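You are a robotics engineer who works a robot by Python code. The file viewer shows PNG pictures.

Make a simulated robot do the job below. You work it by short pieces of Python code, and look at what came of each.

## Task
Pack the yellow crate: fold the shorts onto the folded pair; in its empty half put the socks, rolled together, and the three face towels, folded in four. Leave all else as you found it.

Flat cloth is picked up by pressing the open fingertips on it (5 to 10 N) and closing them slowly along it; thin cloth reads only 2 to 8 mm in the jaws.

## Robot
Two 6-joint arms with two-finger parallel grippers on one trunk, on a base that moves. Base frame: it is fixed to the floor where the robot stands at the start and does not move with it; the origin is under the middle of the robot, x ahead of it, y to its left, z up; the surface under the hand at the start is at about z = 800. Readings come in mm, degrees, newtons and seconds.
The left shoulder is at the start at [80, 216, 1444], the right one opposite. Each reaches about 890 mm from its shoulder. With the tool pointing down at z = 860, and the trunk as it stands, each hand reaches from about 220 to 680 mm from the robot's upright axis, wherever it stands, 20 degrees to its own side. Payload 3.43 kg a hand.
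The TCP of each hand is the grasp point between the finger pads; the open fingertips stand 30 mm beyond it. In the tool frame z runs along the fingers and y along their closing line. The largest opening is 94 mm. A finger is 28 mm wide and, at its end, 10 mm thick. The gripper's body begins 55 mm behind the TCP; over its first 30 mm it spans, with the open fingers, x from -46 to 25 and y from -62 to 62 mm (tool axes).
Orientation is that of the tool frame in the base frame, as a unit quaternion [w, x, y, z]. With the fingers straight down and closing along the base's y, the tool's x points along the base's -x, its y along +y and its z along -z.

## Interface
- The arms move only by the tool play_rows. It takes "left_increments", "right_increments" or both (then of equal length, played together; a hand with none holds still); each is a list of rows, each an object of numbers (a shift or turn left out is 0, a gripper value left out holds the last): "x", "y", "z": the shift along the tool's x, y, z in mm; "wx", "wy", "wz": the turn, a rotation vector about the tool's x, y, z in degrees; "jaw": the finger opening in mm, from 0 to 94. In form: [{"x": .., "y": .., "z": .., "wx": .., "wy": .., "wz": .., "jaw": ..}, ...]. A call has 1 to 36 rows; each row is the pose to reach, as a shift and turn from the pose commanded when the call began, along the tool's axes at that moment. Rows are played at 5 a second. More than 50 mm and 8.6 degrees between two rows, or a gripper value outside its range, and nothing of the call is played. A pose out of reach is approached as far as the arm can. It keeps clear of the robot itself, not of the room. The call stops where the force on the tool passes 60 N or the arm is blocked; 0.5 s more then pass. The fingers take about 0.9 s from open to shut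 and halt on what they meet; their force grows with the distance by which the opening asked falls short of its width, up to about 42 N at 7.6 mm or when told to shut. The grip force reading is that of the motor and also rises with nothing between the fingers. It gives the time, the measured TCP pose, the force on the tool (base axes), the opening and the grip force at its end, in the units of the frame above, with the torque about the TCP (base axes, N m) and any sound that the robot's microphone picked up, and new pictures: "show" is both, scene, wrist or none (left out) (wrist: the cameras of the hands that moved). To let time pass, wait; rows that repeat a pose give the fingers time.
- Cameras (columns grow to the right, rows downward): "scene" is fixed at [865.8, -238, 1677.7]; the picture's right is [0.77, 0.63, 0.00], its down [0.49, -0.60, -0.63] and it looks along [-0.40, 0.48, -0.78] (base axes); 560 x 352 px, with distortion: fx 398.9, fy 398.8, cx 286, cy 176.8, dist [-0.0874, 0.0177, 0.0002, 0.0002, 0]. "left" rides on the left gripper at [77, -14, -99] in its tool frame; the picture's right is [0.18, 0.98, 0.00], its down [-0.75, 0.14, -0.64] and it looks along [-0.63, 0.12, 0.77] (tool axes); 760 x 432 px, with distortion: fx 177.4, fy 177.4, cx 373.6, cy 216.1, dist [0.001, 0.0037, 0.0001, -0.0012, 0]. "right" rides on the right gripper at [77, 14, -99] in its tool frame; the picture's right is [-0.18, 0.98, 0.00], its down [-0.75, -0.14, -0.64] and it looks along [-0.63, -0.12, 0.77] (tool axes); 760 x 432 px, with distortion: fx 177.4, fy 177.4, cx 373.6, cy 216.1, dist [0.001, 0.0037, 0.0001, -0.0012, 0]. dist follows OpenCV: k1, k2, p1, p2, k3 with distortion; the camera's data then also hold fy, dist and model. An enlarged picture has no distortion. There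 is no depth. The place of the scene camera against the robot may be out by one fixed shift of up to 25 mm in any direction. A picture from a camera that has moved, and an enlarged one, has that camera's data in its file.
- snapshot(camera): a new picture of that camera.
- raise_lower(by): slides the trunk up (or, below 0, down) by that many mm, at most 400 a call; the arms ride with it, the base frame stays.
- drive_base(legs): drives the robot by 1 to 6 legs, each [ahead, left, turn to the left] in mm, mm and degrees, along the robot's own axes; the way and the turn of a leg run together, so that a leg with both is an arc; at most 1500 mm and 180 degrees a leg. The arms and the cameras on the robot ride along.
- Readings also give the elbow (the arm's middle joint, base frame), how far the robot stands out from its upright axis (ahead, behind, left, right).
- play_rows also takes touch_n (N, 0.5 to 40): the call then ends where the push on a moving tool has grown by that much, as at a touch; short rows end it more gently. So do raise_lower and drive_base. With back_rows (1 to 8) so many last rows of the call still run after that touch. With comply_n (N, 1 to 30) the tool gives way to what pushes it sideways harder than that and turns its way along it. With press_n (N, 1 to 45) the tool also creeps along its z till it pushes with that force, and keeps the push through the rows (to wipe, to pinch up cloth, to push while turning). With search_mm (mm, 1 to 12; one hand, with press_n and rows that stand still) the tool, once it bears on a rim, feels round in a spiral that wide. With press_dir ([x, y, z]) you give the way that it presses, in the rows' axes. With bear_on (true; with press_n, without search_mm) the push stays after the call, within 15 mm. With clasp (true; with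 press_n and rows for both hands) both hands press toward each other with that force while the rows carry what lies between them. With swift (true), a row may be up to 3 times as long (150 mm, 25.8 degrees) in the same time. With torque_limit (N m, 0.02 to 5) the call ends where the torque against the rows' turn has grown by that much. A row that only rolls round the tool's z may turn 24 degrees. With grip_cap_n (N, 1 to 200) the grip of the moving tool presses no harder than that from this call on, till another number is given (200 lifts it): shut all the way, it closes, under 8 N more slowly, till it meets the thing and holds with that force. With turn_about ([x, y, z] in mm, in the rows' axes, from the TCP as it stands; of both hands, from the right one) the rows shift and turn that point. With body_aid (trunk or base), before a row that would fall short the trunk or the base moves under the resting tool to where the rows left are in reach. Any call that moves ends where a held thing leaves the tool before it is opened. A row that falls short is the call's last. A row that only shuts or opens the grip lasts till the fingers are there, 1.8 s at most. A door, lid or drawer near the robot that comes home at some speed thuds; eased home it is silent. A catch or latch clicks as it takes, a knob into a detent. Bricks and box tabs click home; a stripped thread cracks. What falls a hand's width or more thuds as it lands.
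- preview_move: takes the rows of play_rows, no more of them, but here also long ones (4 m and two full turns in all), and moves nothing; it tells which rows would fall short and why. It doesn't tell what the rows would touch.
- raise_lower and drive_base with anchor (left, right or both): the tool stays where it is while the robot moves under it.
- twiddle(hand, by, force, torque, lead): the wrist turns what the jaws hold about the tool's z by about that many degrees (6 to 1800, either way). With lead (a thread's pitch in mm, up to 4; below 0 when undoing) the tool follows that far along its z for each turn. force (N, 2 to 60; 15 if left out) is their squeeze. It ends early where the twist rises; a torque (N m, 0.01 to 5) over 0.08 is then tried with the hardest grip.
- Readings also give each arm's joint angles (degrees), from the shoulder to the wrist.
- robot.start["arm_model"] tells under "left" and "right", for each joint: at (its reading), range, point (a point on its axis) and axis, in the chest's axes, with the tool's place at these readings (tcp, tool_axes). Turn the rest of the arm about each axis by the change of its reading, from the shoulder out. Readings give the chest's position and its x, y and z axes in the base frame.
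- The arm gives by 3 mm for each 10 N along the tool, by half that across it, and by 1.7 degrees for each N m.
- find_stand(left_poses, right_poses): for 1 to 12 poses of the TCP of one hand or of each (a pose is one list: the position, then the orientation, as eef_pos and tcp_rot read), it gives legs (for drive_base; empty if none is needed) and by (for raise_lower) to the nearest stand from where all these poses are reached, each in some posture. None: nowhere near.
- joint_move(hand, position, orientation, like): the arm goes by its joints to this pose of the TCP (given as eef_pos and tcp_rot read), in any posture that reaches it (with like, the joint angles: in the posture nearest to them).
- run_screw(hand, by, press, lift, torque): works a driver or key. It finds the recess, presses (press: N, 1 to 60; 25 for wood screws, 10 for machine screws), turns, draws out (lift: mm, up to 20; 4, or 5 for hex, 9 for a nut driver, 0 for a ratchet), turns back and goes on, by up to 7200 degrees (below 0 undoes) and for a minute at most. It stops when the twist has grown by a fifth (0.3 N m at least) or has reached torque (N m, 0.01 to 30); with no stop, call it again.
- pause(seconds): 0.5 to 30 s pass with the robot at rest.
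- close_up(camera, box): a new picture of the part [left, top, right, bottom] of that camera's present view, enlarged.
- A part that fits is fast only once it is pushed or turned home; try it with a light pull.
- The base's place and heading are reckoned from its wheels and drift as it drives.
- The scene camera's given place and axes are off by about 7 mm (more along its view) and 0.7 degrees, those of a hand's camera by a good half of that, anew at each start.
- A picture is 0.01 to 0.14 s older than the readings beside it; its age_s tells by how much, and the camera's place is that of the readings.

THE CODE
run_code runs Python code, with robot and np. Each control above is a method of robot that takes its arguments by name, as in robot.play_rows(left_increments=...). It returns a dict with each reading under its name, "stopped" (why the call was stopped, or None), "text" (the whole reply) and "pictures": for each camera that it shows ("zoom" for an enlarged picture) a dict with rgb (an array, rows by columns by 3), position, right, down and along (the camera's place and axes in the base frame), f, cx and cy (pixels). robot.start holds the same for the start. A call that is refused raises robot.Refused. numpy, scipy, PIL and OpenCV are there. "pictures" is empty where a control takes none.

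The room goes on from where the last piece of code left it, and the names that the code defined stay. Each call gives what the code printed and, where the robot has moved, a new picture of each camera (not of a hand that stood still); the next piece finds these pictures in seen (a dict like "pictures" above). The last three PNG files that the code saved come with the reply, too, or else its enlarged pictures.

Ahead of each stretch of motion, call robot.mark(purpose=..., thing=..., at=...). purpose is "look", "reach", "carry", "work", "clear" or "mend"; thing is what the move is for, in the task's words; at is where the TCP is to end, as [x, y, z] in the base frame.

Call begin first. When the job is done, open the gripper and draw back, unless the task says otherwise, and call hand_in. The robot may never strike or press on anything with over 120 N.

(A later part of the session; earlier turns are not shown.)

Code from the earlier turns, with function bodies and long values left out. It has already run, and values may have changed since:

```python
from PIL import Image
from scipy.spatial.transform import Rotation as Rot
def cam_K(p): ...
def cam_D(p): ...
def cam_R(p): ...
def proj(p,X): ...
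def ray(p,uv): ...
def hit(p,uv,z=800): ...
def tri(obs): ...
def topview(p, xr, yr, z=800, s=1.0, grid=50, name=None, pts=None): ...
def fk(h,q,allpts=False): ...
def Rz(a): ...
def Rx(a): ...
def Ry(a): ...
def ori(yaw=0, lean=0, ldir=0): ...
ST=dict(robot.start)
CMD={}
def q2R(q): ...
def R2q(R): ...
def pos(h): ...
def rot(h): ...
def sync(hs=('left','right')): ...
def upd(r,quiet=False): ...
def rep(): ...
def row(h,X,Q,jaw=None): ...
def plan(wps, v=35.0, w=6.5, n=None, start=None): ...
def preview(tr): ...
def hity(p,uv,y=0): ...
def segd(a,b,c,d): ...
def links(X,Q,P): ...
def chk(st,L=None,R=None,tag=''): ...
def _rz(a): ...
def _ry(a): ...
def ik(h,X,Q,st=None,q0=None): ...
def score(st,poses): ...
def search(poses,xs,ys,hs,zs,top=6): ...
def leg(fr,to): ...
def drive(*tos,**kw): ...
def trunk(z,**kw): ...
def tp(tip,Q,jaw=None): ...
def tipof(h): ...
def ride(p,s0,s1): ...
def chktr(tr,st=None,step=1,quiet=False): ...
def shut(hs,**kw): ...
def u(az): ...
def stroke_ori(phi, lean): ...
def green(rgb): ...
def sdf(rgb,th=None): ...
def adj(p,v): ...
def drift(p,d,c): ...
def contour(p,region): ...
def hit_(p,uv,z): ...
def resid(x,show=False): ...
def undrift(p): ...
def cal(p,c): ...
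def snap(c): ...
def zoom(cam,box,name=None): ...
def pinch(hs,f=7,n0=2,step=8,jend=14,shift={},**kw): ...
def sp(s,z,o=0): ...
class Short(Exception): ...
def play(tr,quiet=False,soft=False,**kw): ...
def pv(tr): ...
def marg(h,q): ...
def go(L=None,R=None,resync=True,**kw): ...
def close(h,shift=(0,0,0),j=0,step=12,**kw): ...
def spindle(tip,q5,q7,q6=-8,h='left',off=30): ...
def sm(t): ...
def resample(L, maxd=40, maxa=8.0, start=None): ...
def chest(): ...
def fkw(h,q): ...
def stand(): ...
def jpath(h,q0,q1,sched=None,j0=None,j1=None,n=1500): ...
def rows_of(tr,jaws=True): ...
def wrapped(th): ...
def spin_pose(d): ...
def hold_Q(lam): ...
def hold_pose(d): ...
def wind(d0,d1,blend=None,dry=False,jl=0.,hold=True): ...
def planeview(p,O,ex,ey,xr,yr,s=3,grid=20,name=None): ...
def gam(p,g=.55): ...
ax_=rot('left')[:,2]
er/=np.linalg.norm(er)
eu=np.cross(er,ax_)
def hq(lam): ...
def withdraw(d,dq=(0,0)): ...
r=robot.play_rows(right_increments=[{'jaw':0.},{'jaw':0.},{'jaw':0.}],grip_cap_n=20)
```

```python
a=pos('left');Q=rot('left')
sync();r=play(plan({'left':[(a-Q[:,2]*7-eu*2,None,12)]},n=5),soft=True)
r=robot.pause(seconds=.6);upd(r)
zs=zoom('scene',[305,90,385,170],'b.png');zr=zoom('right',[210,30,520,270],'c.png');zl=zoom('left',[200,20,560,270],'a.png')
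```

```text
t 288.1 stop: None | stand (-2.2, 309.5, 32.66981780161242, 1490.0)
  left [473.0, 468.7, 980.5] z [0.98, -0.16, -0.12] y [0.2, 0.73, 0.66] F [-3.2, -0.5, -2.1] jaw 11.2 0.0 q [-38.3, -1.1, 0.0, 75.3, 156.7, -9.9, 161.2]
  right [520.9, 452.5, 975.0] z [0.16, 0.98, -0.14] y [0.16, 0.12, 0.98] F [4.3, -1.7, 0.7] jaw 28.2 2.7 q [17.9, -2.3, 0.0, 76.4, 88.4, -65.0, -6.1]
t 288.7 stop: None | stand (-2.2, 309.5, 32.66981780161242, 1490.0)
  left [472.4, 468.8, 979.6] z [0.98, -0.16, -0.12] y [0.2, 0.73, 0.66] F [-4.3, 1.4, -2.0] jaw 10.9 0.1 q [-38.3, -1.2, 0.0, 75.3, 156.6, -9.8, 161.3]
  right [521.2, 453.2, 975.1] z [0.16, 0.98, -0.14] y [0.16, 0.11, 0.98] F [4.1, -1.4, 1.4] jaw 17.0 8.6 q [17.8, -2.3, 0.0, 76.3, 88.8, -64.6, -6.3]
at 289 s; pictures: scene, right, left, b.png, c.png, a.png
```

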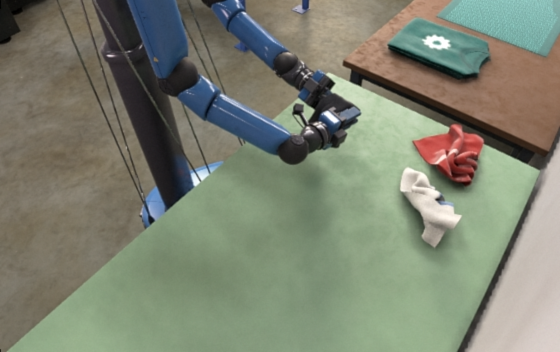

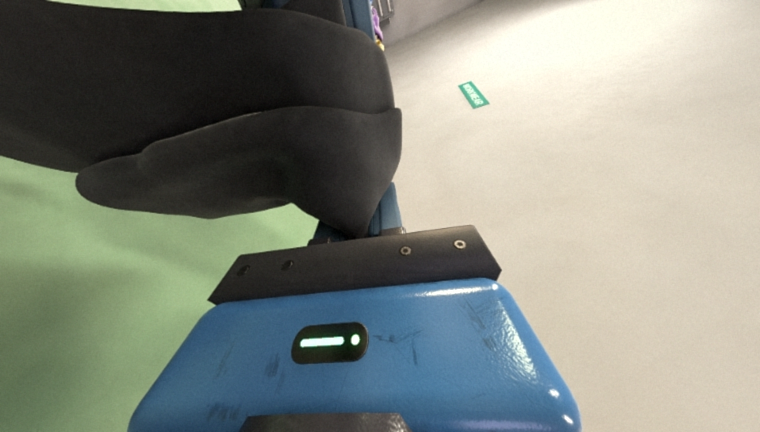

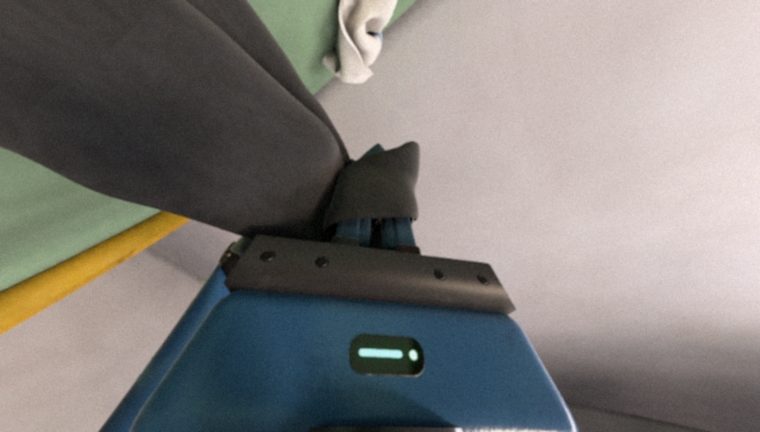

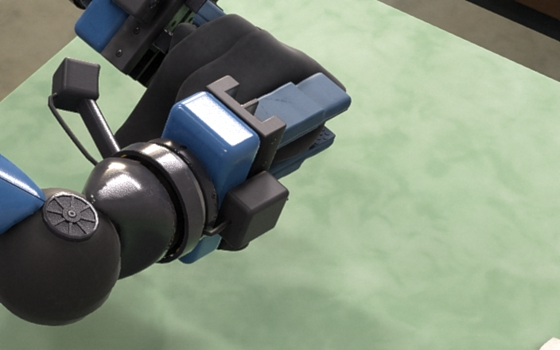

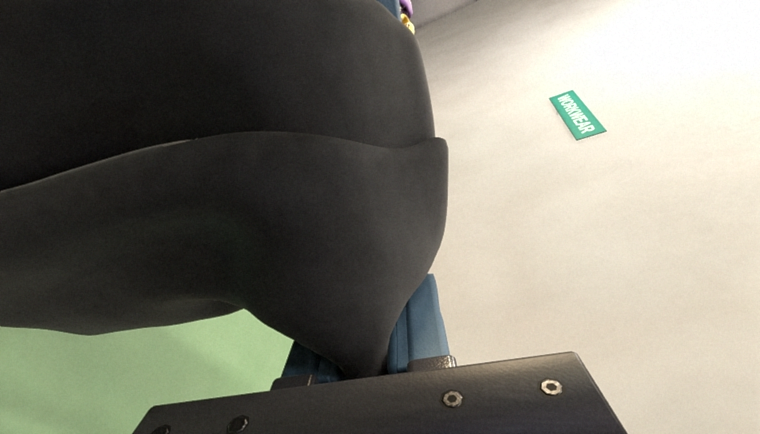

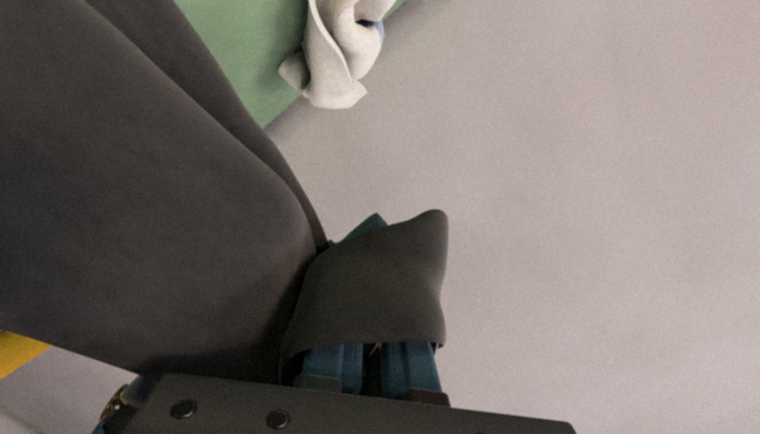

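```python
robot.mark(purpose='clear',thing='socks',at=(pos('left')-rot('left')[:,2]*95).round().tolist())
r=withdraw(95,(-3,-2))
zs=zoom('scene',[295,80,385,170],'b.png');zr=zoom('right',[0,0,560,270],'c.png');zl=zoom('left',[200,20,560,270],'a.png')
```

```text
every row is in reach
t 292.3 stop: None | stand (-2.4, 309.5, 32.66981780161242, 1490.0)
  left [381.0, 484.4, 990.9] z [0.98, -0.16, -0.1] y [0.19, 0.67, 0.71] F [-0.9, -2.1, -0.9] jaw 11.6 0.0 q [-37.0, -16.1, 0.0, 90.8, 152.0, -10.4, 161.0]
  right [520.0, 453.2, 975.0] z [0.15, 0.98, -0.14] y [0.16, 0.12, 0.98] F [1.4, -2.0, 0.0] jaw 12.2 18.0 q [17.8, -2.3, 0.0, 76.3, 88.5, -64.9, -6.1]
at 293 s; pictures: scene, right, left, b.png, c.png, a.png
```

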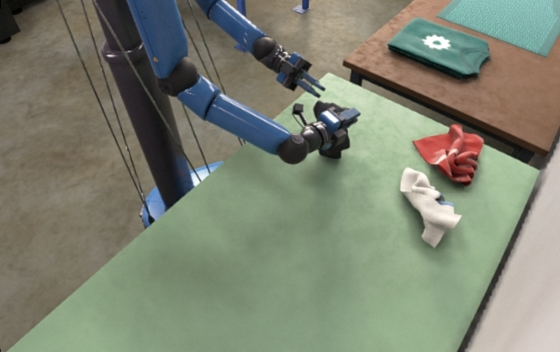

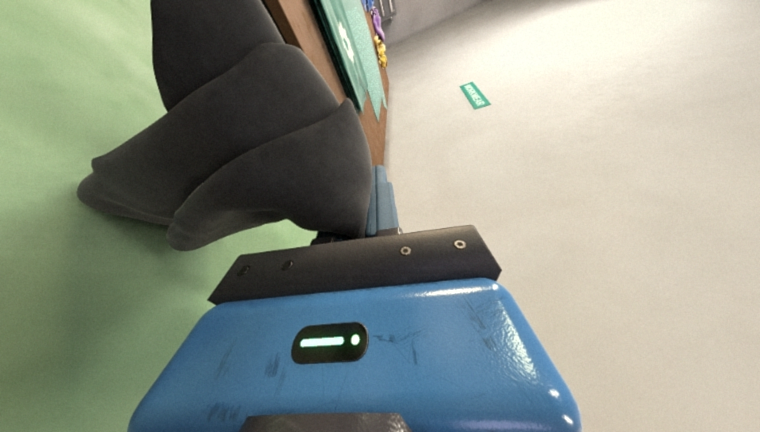

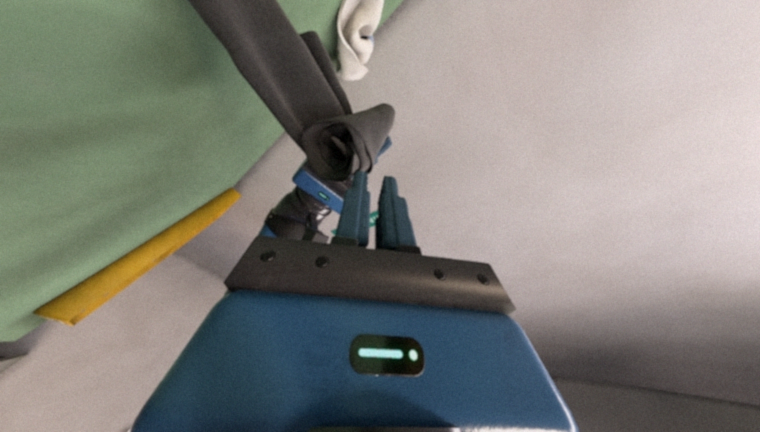

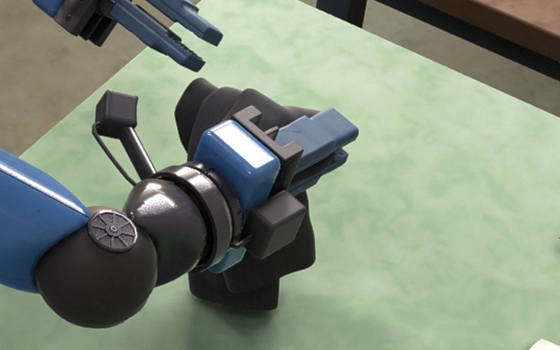

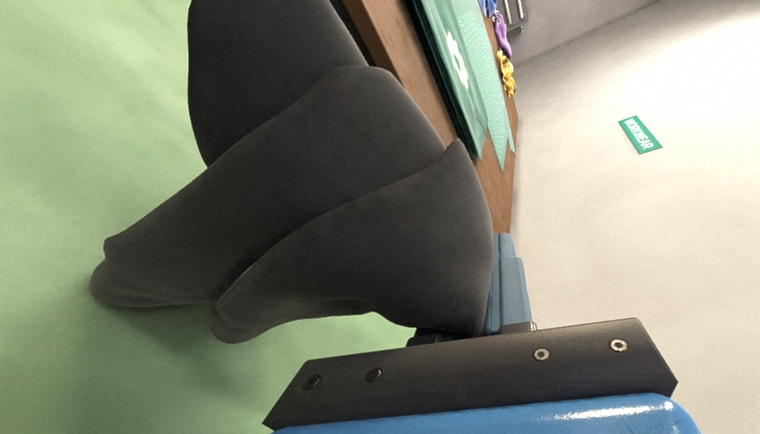

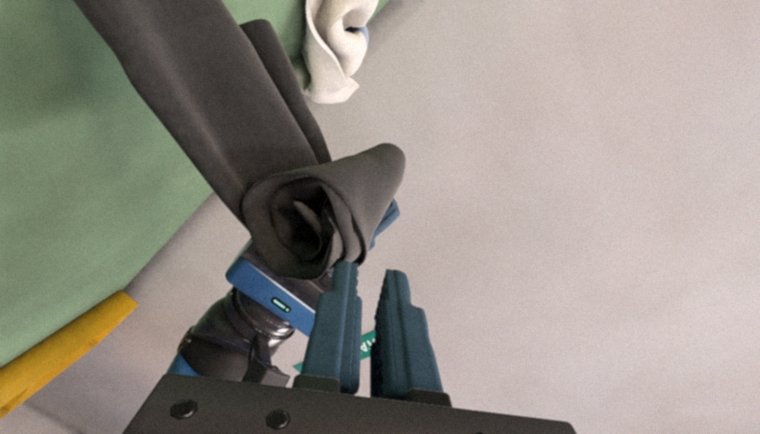

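```python
zl=zoom('left',[180,0,420,190],'a.png');zs=zoom('scene',[305,90,375,170],'b.png');pr=snap('right')
for n_,o in(('core end top',[(zs,(198,50)),(zl,(0,0))]),): pass
G=pos('right');print(G)
planeview(gam(pr),G+er*15,np.array([*ax_[:2],0])/np.linalg.norm(ax_[:2]),np.array([0,0,1.]),(-150,50),(-190,40),name='c.png');
Image.fromarray(gam(zl)['rgb']).save('a.png');Image.fromarray(gam(zs)['rgb']).save('b.png')
```

```text
[520.  453.2 975. ]
at 296 s; pictures: c.png, a.png, b.png
```

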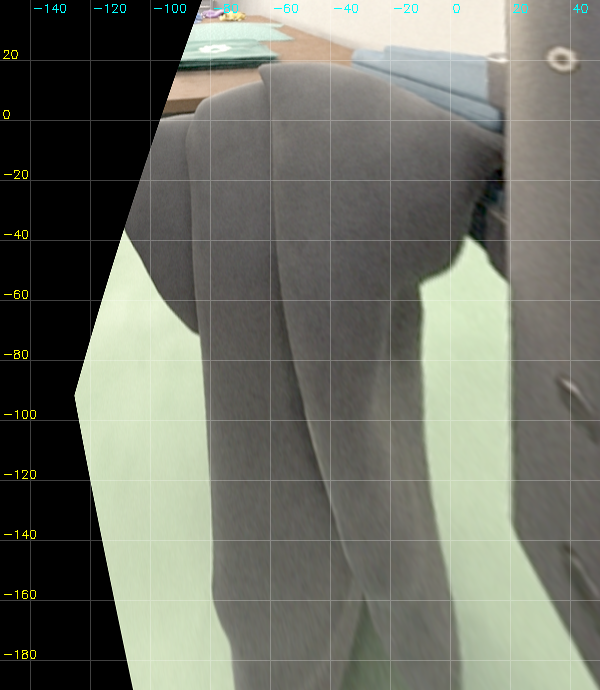

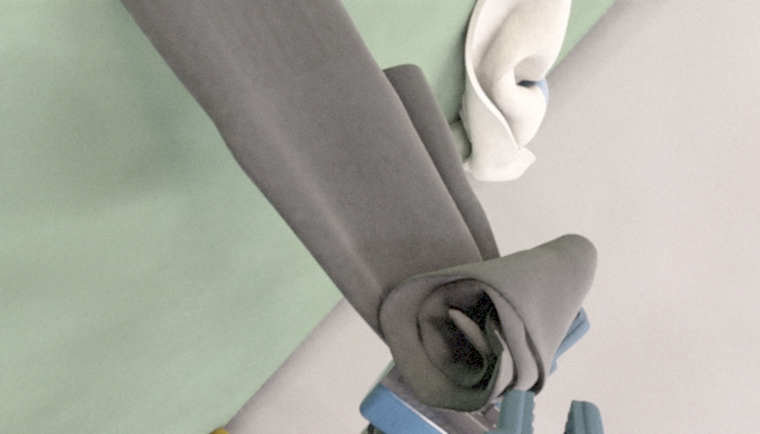

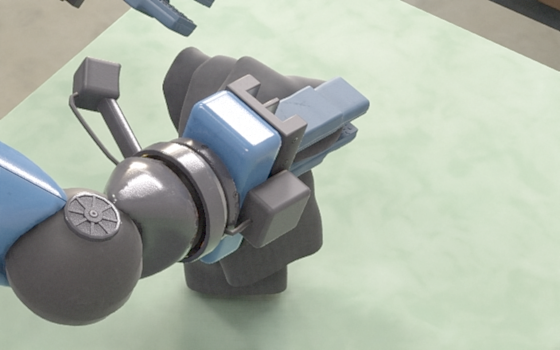

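```python
ah=np.array([*ax_[:2],0])/np.linalg.norm(ax_[:2])
def hitp(p,uv,P0,nrm):
    d=ray(p,uv);t=((P0-p['position'])@nrm)/(d@nrm);return p['position']+d*t[:,None]
for a_ in (-105,-115,-125):
    X=hitp(zl,[(455,345),(382,315),(450,410),(525,350),(455,272)],G+ah*a_,ah);print(a_,X.round().tolist(),proj(zs,X).round().tolist())
```

```text
-105 [[416.0, 468.0, 946.0], [414.0, 454.0, 925.0], [413.0, 450.0, 963.0], [419.0, 487.0, 961.0], [419.0, 483.0, 929.0]] [[186.0, 77.0], [169.0, 112.0], [168.0, 70.0], [209.0, 46.0], [201.0, 86.0]]
-115 [[407.0, 473.0, 946.0], [405.0, 461.0, 926.0], [404.0, 457.0, 961.0], [410.0, 491.0, 960.0], [409.0, 488.0, 930.0]] [[180.0, 68.0], [164.0, 100.0], [162.0, 61.0], [201.0, 39.0], [194.0, 76.0]]
-125 [[398.0, 479.0, 945.0], [396.0, 467.0, 926.0], [395.0, 463.0, 959.0], [400.0, 495.0, 958.0], [400.0, 492.0, 931.0]] [[173.0, 58.0], [158.0, 88.0], [157.0, 52.0], [192.0, 32.0], [186.0, 66.0]]
at 296 s; pictures: none, as the robot has not moved
```

```python
sync();CE=np.array([410,472,946.+45]);ql=np.array(ST['left_joint angles'])
Xg,Qg_,qg=spindle(CE+[27,-4,5],155,-65,-22);print(qg,Qg_[:,2],Qg_[:,1])
Xp,Qp,qp=spindle(CE+[-42,8,-2],155,-65,-22)
LL=resample(jpath('left',ql,qp,lambda t:[sm(t*2),sm(t*3),0,sm(t*3),t,sm(t*2),t],j1=76))
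RR=plan({'right':[(pos('right')+[0,0,45],None,0)]},n=len(LL))['right']
tr={'left':LL,'right':RR};chktr(tr);t=pv(tr);print(t,[ (p[0]+30*p[1][:,2]).round().tolist() for p in LL[::4]])
robot.mark(purpose='reach',thing='socks',at=Xg.round().tolist())
if 'every' in t:
    r=play(tr)
    zl=zoom('left',[200,20,560,270],'a.png');zs=zoom('scene',[285,70,385,170],'b.png')
```

```text
[-36.  -10.4   0.   81.7 155.  -22.  -65. ] [ 1.  -0.2  0. ] [ 0. -0. -1.]
N 30 margin(deg,joint,row) {'left': (8.9, 4, 29), 'right': (49.5, 5, 28)} clear (214, 0) elbow z 1126 max dq 8 q end {'left': [-35, -21, 0, 90, 155, -22, -65], 'right': [18, -5, 0, 87, 84, -65, 4]}
every row is in reach [[410.0, 480.0, 988.0], [393.0, 480.0, 978.0], [370.0, 479.0, 974.0], [368.0, 478.0, 986.0], [368.0, 479.0, 988.0], [368.0, 479.0, 989.0], [368.0, 480.0, 989.0], [368.0, 480.0, 989.0]]
t 303.1 stop: None | stand (-2.2, 309.5, 32.66981780161242, 1490.0)
  left [338.1, 485.5, 989.5] z [0.98, -0.19, -0.01] y [-0.01, -0.02, -1.0] F [-1.1, -0.4, -3.5] jaw 75.8 0.1 q [-35.5, -21.0, 0.0, 90.4, 157.0, -21.6, -67.2]
  right [520.2, 452.9, 1019.6] z [0.15, 0.98, -0.14] y [0.16, 0.12, 0.98] F [2.5, -1.8, -0.6] jaw 12.2 17.9 q [17.9, -4.7, 0.0, 87.3, 84.6, -65.5, 3.3]
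at 303 s; pictures: scene, right, left, a.png, b.png
```

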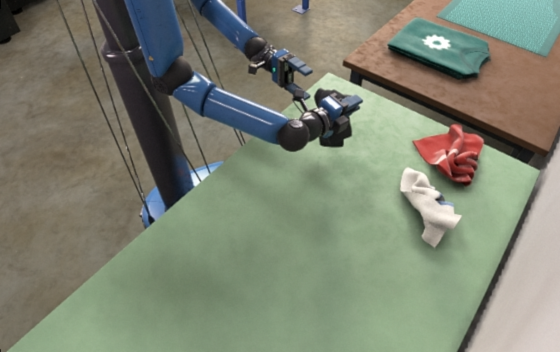

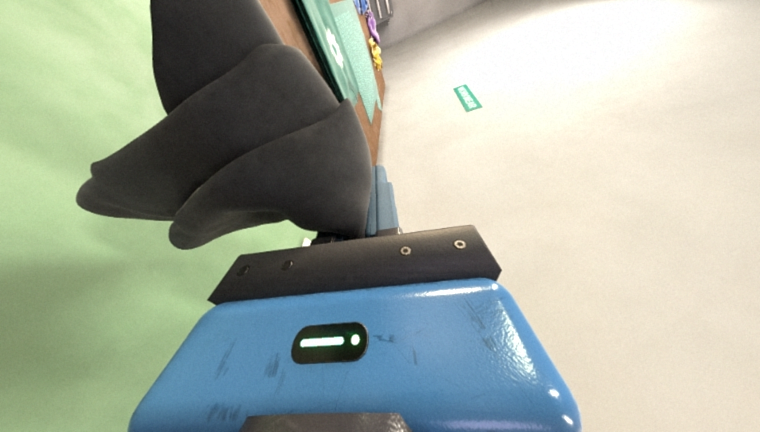

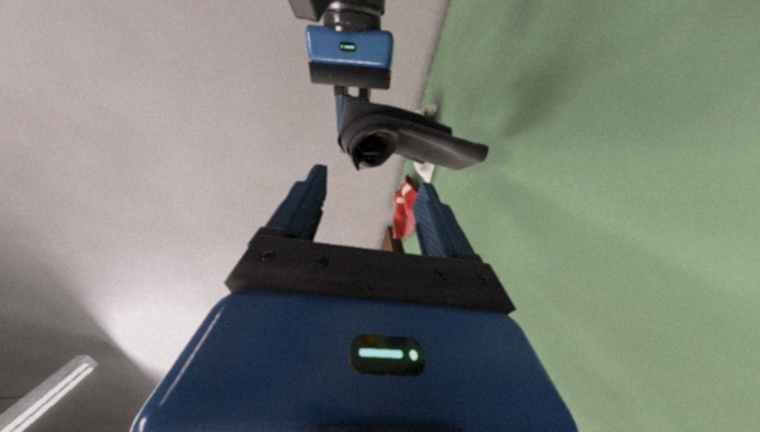

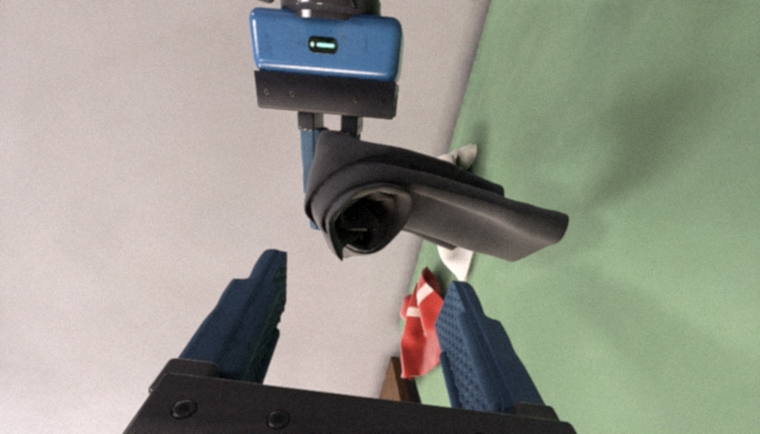

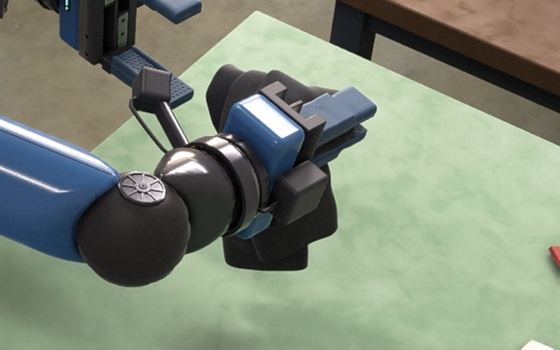

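```python
X=hitp(zl,[(368,220)],CE,ah)[0];print(X,CE)
sync();ql=np.array(ST['left_joint angles'])
Xg,Qg_,qg=spindle(X+[29,-5,4],ql[4]-2,ql[6]+2,-22)
tr={'left':resample(jpath('left',ql,qg),maxd=18)};t=pv(tr);print(t)
if 'every' in t:
    r=play(tr)
    r=robot.play_rows(left_increments=[{'jaw':50.},{'jaw':0.},{'jaw':0.}],grip_cap_n=12);upd(r);CMD['left'][2]=0.
    zl=zoom('left',[200,20,560,270],'a.png');zs=zoom('scene',[285,70,385,170],'b.png');zr=zoom('right',[0,0,560,270],'c.png')
```

```text
[406.5 451.6 993.2] [410. 472. 991.]
every row is in reach
t 305.1 stop: None | stand (-2.4, 309.5, 32.674640645581654, 1490.0)
  left [406.6, 454.3, 996.0] z [0.97, -0.26, 0.02] y [0.02, -0.03, -1.0] F [-1.1, 0.0, -2.1] jaw 75.8 0.1 q [-38.6, -10.3, 0.0, 81.8, 155.0, -21.7, -64.9]
  right [520.2, 452.8, 1019.6] z [0.15, 0.98, -0.14] y [0.16, 0.12, 0.98] F [2.5, -1.9, -0.7] jaw 12.2 18.3 q [17.9, -4.7, 0.0, 87.2, 84.6, -65.5, 3.3]
t 311.1 stop: None | stand (-2.3, 309.5, 32.66981780161242, 1490.0)
  left [406.8, 454.6, 995.6] z [0.97, -0.26, 0.02] y [0.02, -0.03, -1.0] F [-1.9, -1.1, -1.6] jaw 3.1 14.3 q [-38.5, -10.2, 0.0, 81.7, 154.6, -21.8, -64.9]
  right [520.2, 452.8, 1019.5] z [0.15, 0.98, -0.14] y [0.16, 0.12, 0.98] F [2.4, -2.0, -0.8] jaw 12.2 17.3 q [17.9, -4.7, 0.0, 87.2, 84.6, -65.5, 3.3]
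at 311 s; pictures: scene, left, a.png, b.png, c.png
```

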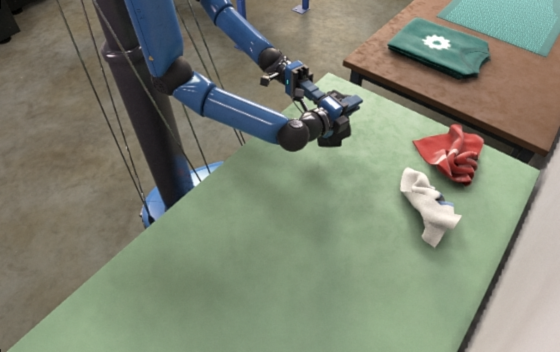

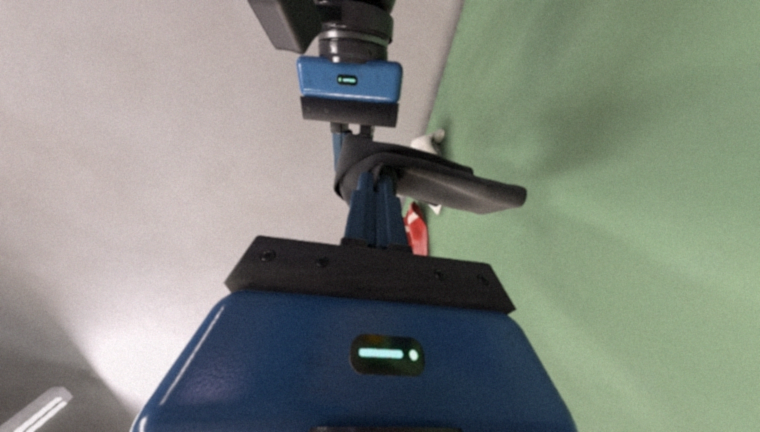

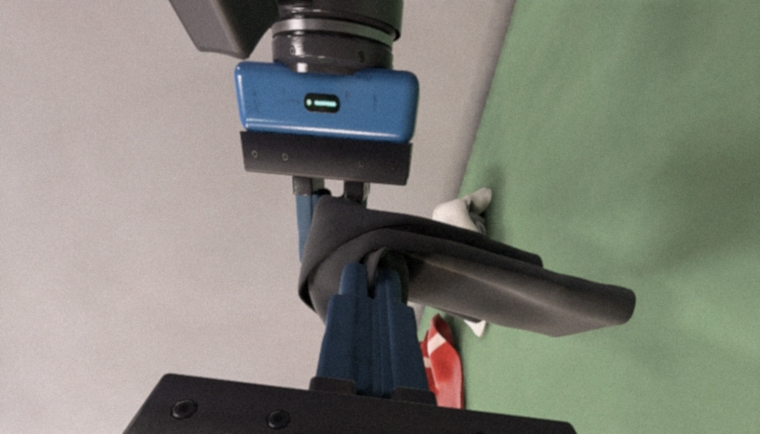

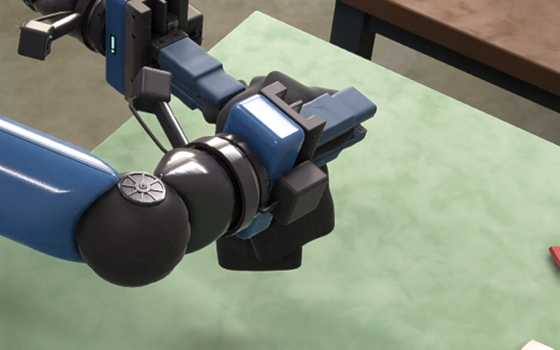

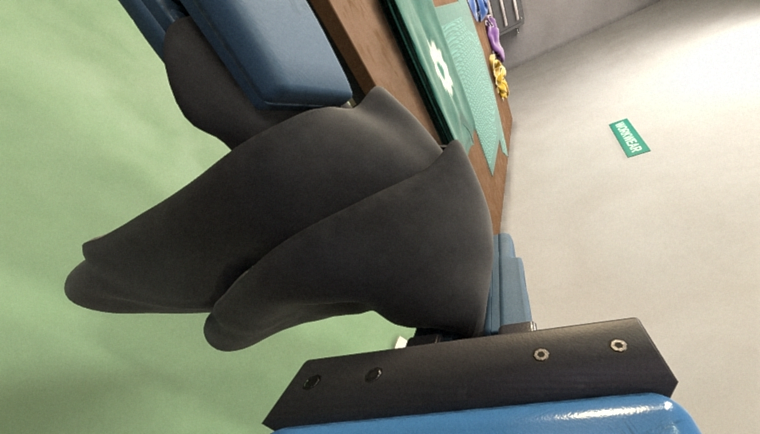

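```python
robot.mark(purpose='mend',thing='socks',at=(pos('left')+rot('left')[:,2]*10).round().tolist())
sync();P0=np.array([425,455,994.]);Rr=Rz(-13)@Rot.from_rotvec(-er*np.radians(8)).as_matrix()
print((Rr@ah).round(2))
go(L=[(pos('left'),None,74)],n=5,quiet=True,minc=80)
r=go(R=[(P0+Rr@(pos('right')-P0),Rr@rot('right'),0)],v=10,w=3,minc=80)
zl=zoom('left',[200,20,560,270],'a.png');zs=zoom('scene',[285,70,385,170],'b.png');zr=zoom('right',[0,0,560,270],'c.png')
```

```text
[ 0.9 -0.4 -0.1]
N 7 margin(deg,joint,row) {'right': (50.2, 5, 0)} clear (179, 6) elbow z 1126 max dq 2 q end {'right': [18, -11, 0, 90, 88, -54, 9]}
t 315.4 stop: None | stand (-2.4, 309.5, 32.674640645581654, 1490.0)
  left [406.6, 454.0, 996.0] z [0.97, -0.26, 0.02] y [0.02, -0.03, -1.0] F [-1.8, -0.8, -1.6] jaw 74.1 0.2 q [-38.6, -10.2, 0.0, 81.8, 154.8, -21.7, -65.0]
  right [519.5, 431.0, 1006.9] z [0.35, 0.92, -0.14] y [0.3, 0.03, 0.95] F [1.7, -2.4, -0.6] jaw 12.2 17.5 q [17.8, -10.8, 0.0, 90.8, 87.4, -53.5, 9.4]
at 316 s; pictures: scene, right, left, a.png, b.png, c.png
```

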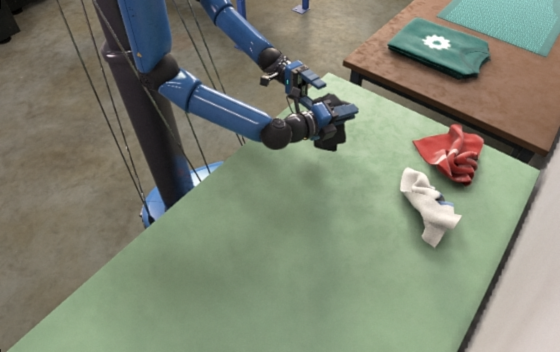

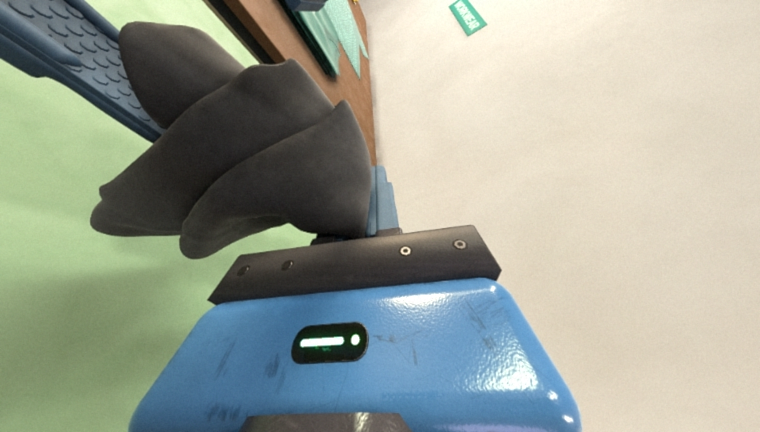

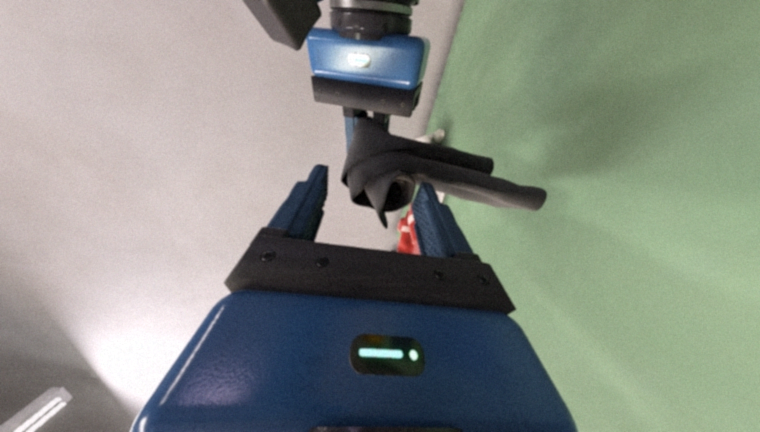

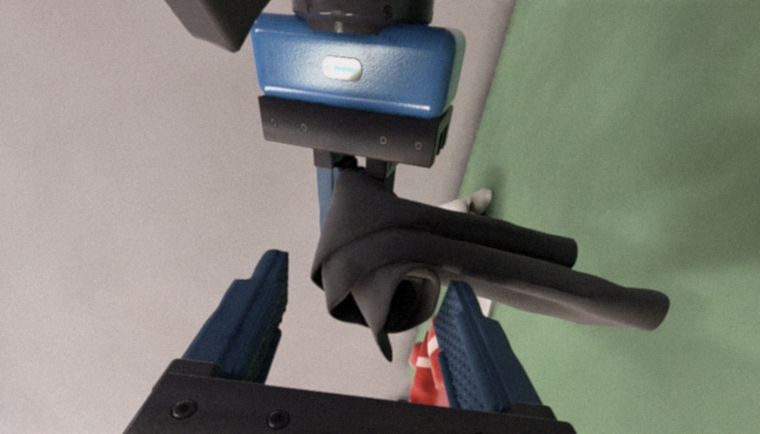

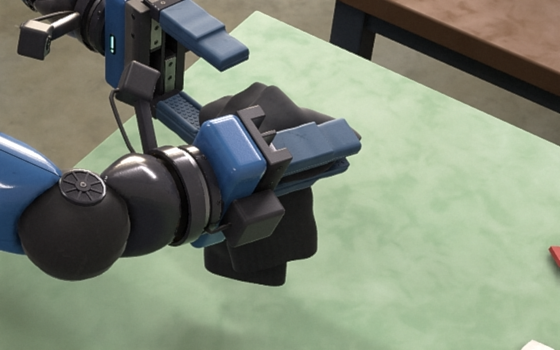

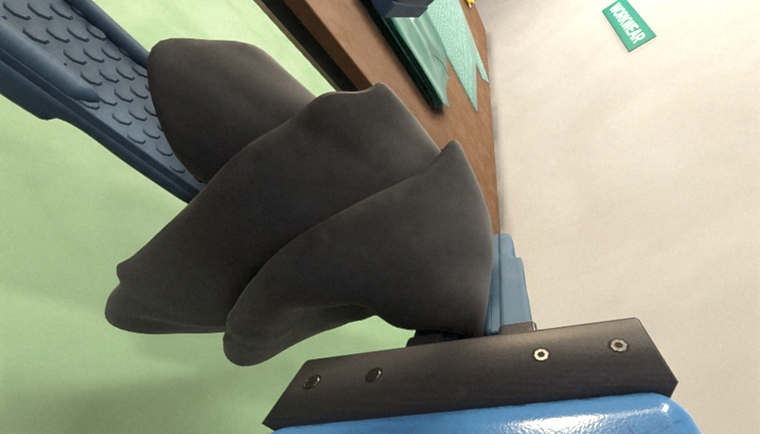

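```python
sync();a,Q=pos('left'),rot('left')
r=go(L=[(a+Q[:,2]*16+[0,0,-3],None,60)],v=10,minc=80,quiet=True)
r=robot.play_rows(left_increments=[{'jaw':0.},{'jaw':0.}],grip_cap_n=12);upd(r);CMD['left'][2]=0.
zl=zoom('left',[200,20,560,270],'a.png');zr=zoom('right',[0,0,560,270],'c.png');zs=zoom('scene',[285,70,385,170],'b.png')
```

```text
t 324.1 stop: None | stand (-2.3, 309.5, 32.66981780161242, 1490.0)
  left [422.0, 450.5, 993.8] z [0.97, -0.26, 0.02] y [0.01, -0.03, -1.0] F [0.1, -1.6, -0.4] jaw 8.8 14.0 q [-39.1, -7.7, 0.0, 79.2, 156.0, -21.4, -66.0]
  right [519.7, 430.9, 1006.4] z [0.35, 0.93, -0.14] y [0.31, 0.02, 0.95] F [0.9, -2.0, -0.8] jaw 12.2 18.0 q [17.9, -10.7, 0.0, 90.5, 87.8, -53.7, 9.3]
at 325 s; pictures: scene, left, a.png, c.png, b.png
```

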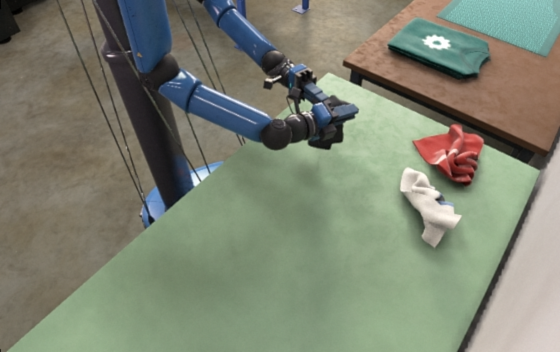

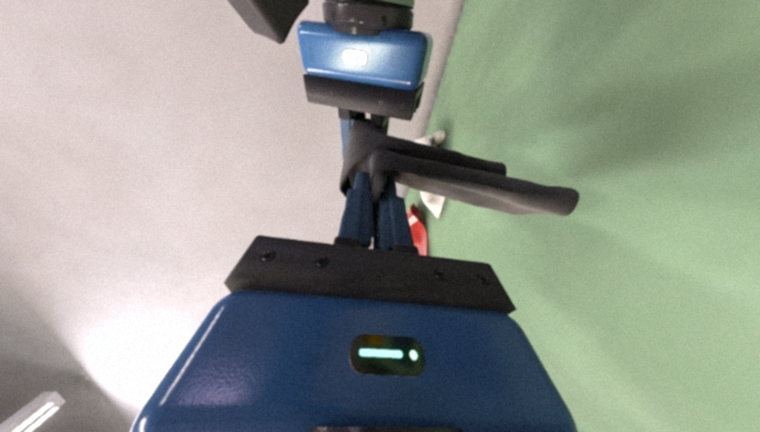

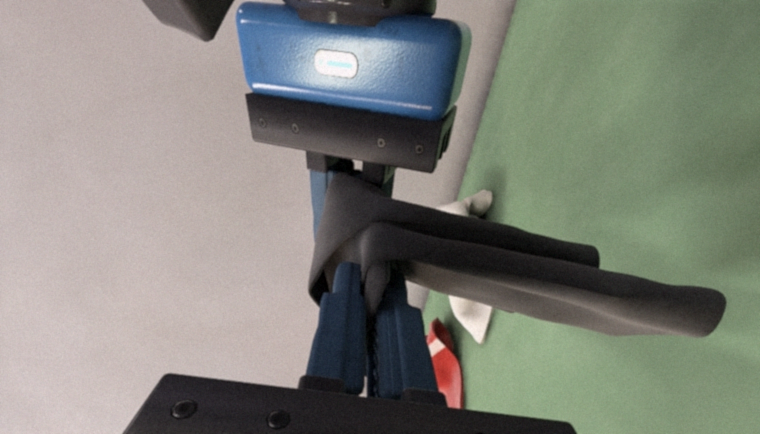

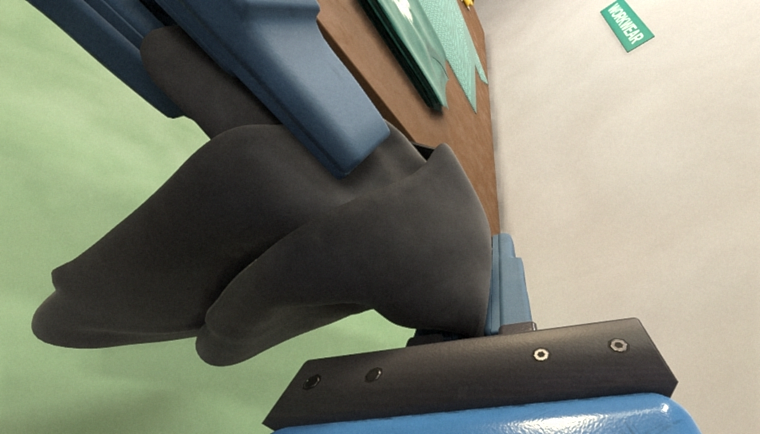

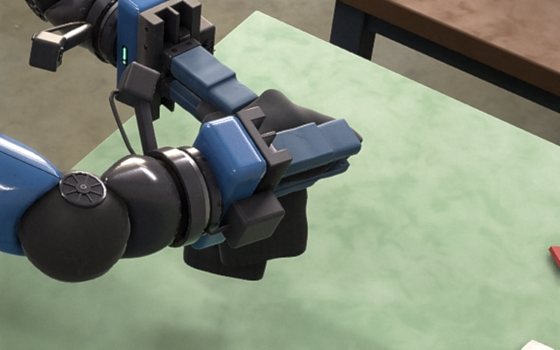

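```python
import inspect
print(stand()); 
for h in ('left','right'):
    print(h,pos(h).round(1),rot(h).round(2).tolist())
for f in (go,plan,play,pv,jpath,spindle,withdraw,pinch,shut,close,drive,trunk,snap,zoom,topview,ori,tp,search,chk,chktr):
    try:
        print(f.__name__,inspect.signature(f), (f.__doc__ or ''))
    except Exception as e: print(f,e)
from PIL import Image
ps={c:snap(c) for c in ('scene','left','right')}
for c in ps: Image.fromarray(ps[c]['rgb']).save(f'/tmp/n_{c}.png')
```

```text
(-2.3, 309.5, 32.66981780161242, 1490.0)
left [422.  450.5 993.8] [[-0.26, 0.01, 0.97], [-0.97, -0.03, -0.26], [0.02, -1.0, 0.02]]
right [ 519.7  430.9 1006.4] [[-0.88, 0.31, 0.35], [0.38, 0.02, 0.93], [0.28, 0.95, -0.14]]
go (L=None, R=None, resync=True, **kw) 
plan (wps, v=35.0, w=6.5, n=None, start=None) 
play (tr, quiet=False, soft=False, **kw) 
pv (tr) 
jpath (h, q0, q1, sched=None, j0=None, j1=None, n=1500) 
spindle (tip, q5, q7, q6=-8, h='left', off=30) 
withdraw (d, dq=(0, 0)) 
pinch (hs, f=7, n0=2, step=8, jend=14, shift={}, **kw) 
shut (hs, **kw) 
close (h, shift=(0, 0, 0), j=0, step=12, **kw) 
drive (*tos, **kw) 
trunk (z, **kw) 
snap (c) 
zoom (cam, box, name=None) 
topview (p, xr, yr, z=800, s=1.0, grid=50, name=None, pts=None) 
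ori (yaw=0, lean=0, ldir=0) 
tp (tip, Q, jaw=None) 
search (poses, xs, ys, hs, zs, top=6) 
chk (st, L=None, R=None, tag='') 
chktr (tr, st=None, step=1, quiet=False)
at 325 s; pictures: n_scene.png, n_left.png, n_right.png
```

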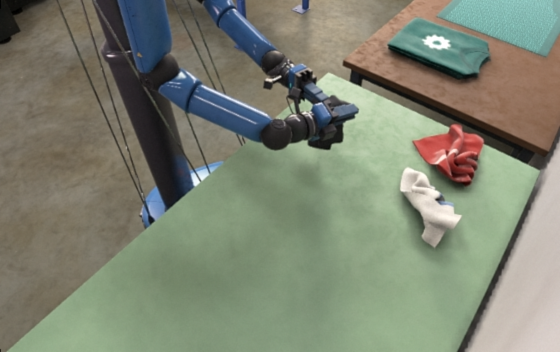

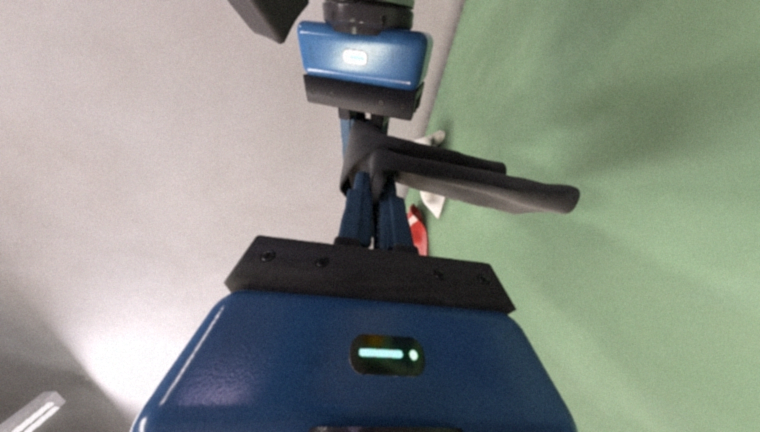

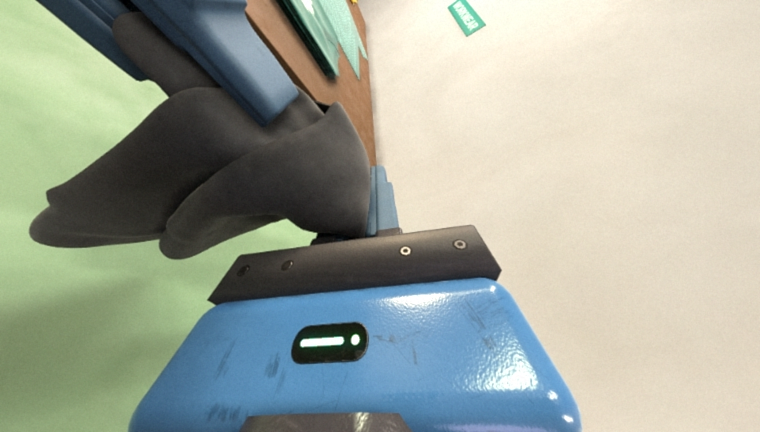

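```python
import inspect
z1=zoom('scene',[270,70,390,170],'/tmp/z1.png')
z2=zoom('left',[290,60,600,280],'/tmp/z2.png')
z3=zoom('right',[20,0,440,280],'/tmp/z3.png')
```

```text
at 325 s; pictures: z1.png, z2.png, z3.png
```

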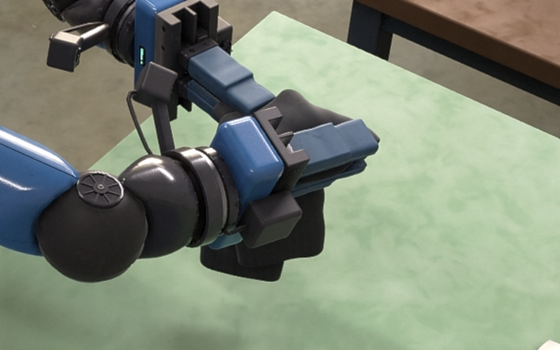

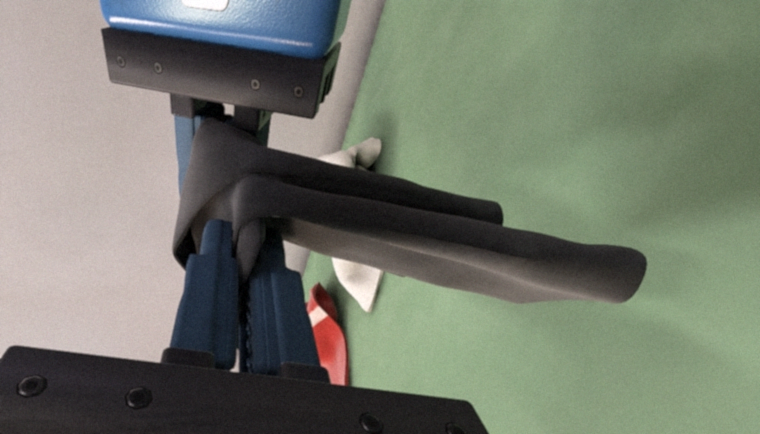

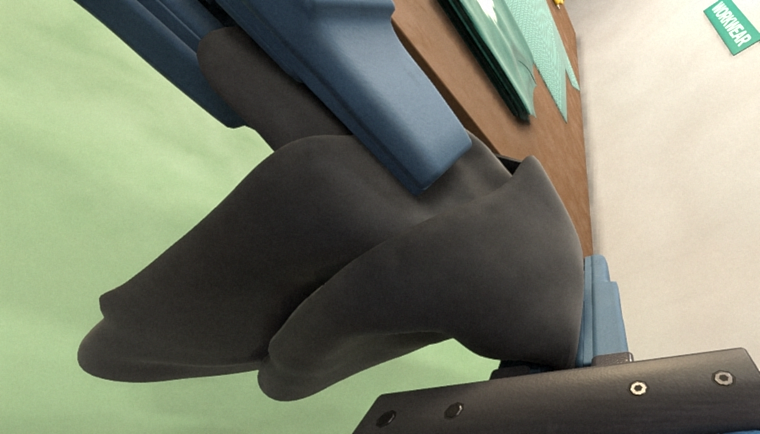

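```python
robot.mark(purpose='work',thing='socks',at=pos('left').round().tolist())
ang=[0,0,-3,-9,-18,-29,-41,-53,-65,-77,-88,-98,-105,-109,-110]
jw=[30,48,66,80]+[80]*11
r=robot.play_rows(left_increments=[{'wz':float(a)} for a in ang],right_increments=[{'jaw':float(j)} for j in jw])
upd(r,True);sync();CMD['right'][2]=80.;CMD['left'][2]=0.;rep();print(r['stopped'],ST['left_joint angles'])
z1=zoom('scene',[270,70,390,170],'/tmp/z1.png')
z2=zoom('left',[220,40,600,300],'/tmp/z2.png')
z3=zoom('right',[20,0,460,290],'/tmp/z3.png')
```

```text
t 328.7 stop: None | stand (-2.2, 309.5, 32.66981780161242, 1490.0)
  left [422.6, 450.4, 993.9] z [0.97, -0.26, 0.02] y [-0.25, -0.9, 0.36] F [-2.1, -1.1, -2.3] jaw 8.2 12.1 q [-38.9, -7.6, 0.0, 79.0, 155.1, -21.8, 44.6]
  right [520.1, 430.6, 1006.2] z [0.35, 0.93, -0.14] y [0.31, 0.02, 0.95] F [1.9, -2.5, 0.4] jaw 80.2 0.0 q [18.0, -10.7, 0.0, 90.4, 87.8, -53.8, 9.2]
None [-38.9, -7.6, 0.0, 79.0, 155.1, -21.8, 44.6]
at 329 s; pictures: scene, right, left, z1.png, z2.png, z3.png
```

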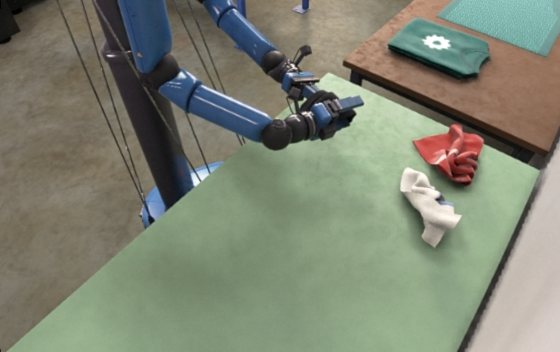

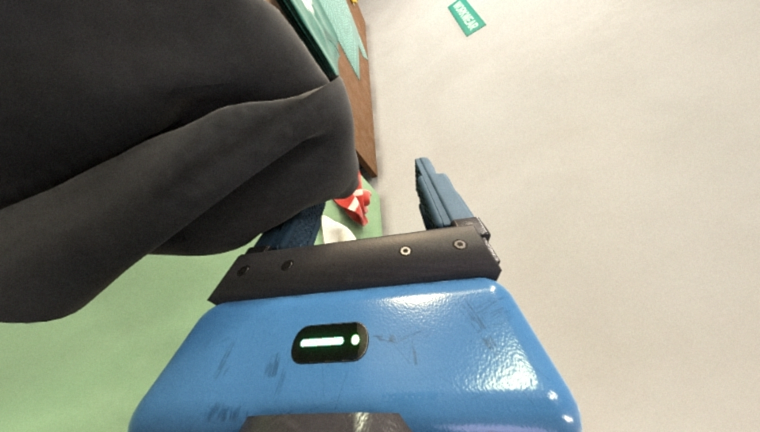

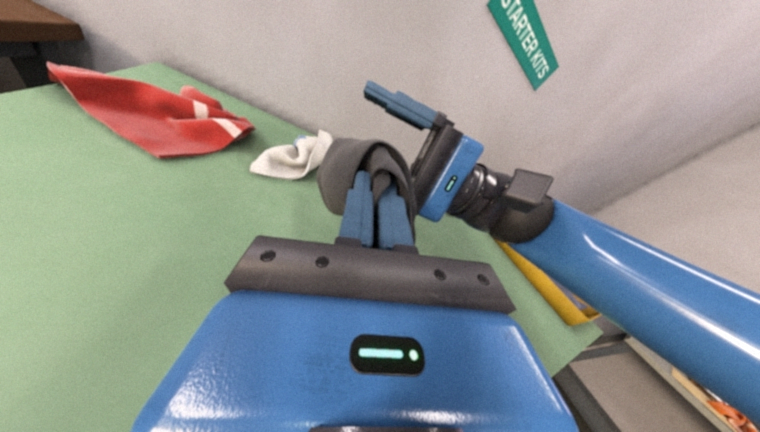

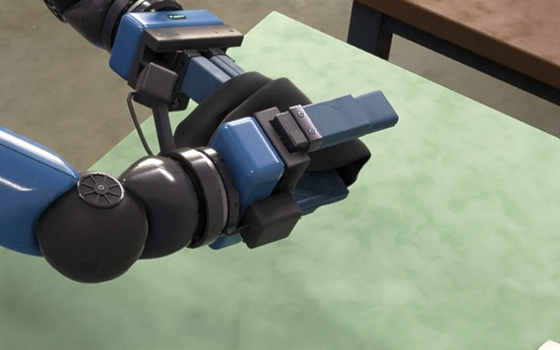

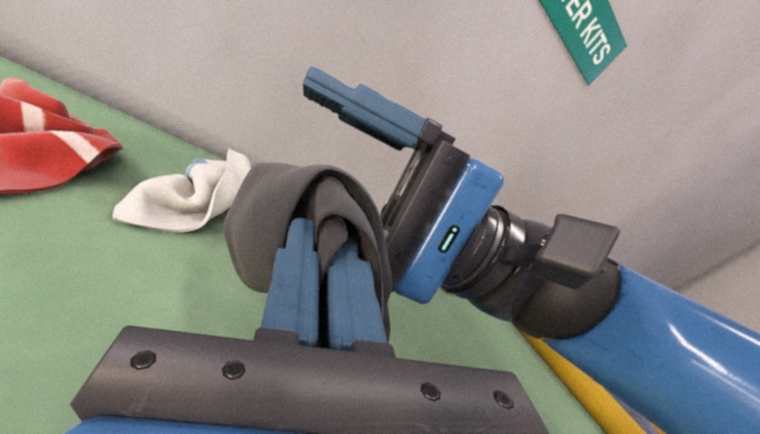

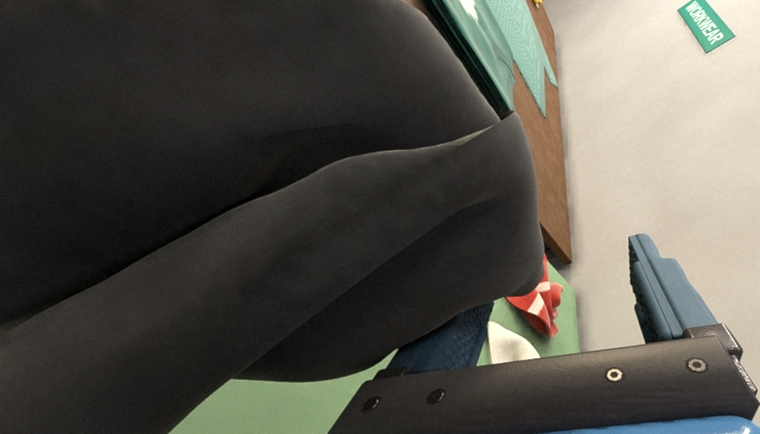

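```python
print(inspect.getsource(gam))
z1=zoom('scene',[285,80,378,140]);Image.fromarray(gam(z1['rgb']) if True else z1['rgb']).save('/tmp/z1.png')
pr=snap('right');Image.fromarray(gam(pr['rgb'])).save('/tmp/z2.png')
z2=zoom('left',[290,110,480,260]);Image.fromarray(gam(z2['rgb'])).save('/tmp/z3.png')
```

```text
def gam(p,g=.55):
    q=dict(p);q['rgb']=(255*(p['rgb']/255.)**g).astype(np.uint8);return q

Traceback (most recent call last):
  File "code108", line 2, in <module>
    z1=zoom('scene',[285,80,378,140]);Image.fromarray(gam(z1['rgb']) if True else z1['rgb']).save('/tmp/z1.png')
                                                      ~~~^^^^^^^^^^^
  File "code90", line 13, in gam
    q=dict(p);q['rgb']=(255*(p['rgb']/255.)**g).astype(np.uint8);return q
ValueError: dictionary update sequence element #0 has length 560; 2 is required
at 330 s; pictures: 406_zoom.png
```

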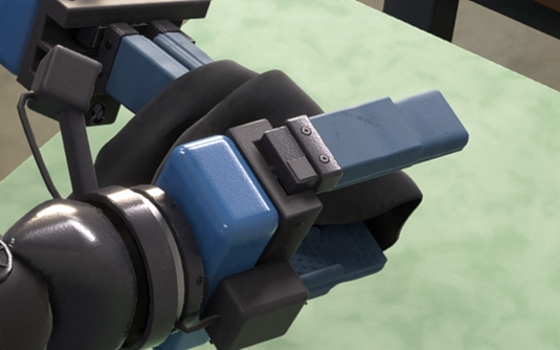

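```python
def sg(p,name,g=.55): Image.fromarray(gam(p,g)['rgb']).save(name)
z1=zoom('scene',[285,80,378,140]);sg(z1,'/tmp/z1.png')
pr=snap('right');sg(pr,'/tmp/z2.png')
z2=zoom('left',[290,110,480,260]);sg(z2,'/tmp/z3.png')
print(pr['position'],z2['position'])
```

```text
[ 424.9  362.9 1058. ] [ 333.6  514.8 1060. ]
at 330 s; pictures: z1.png, z2.png, z3.png
```

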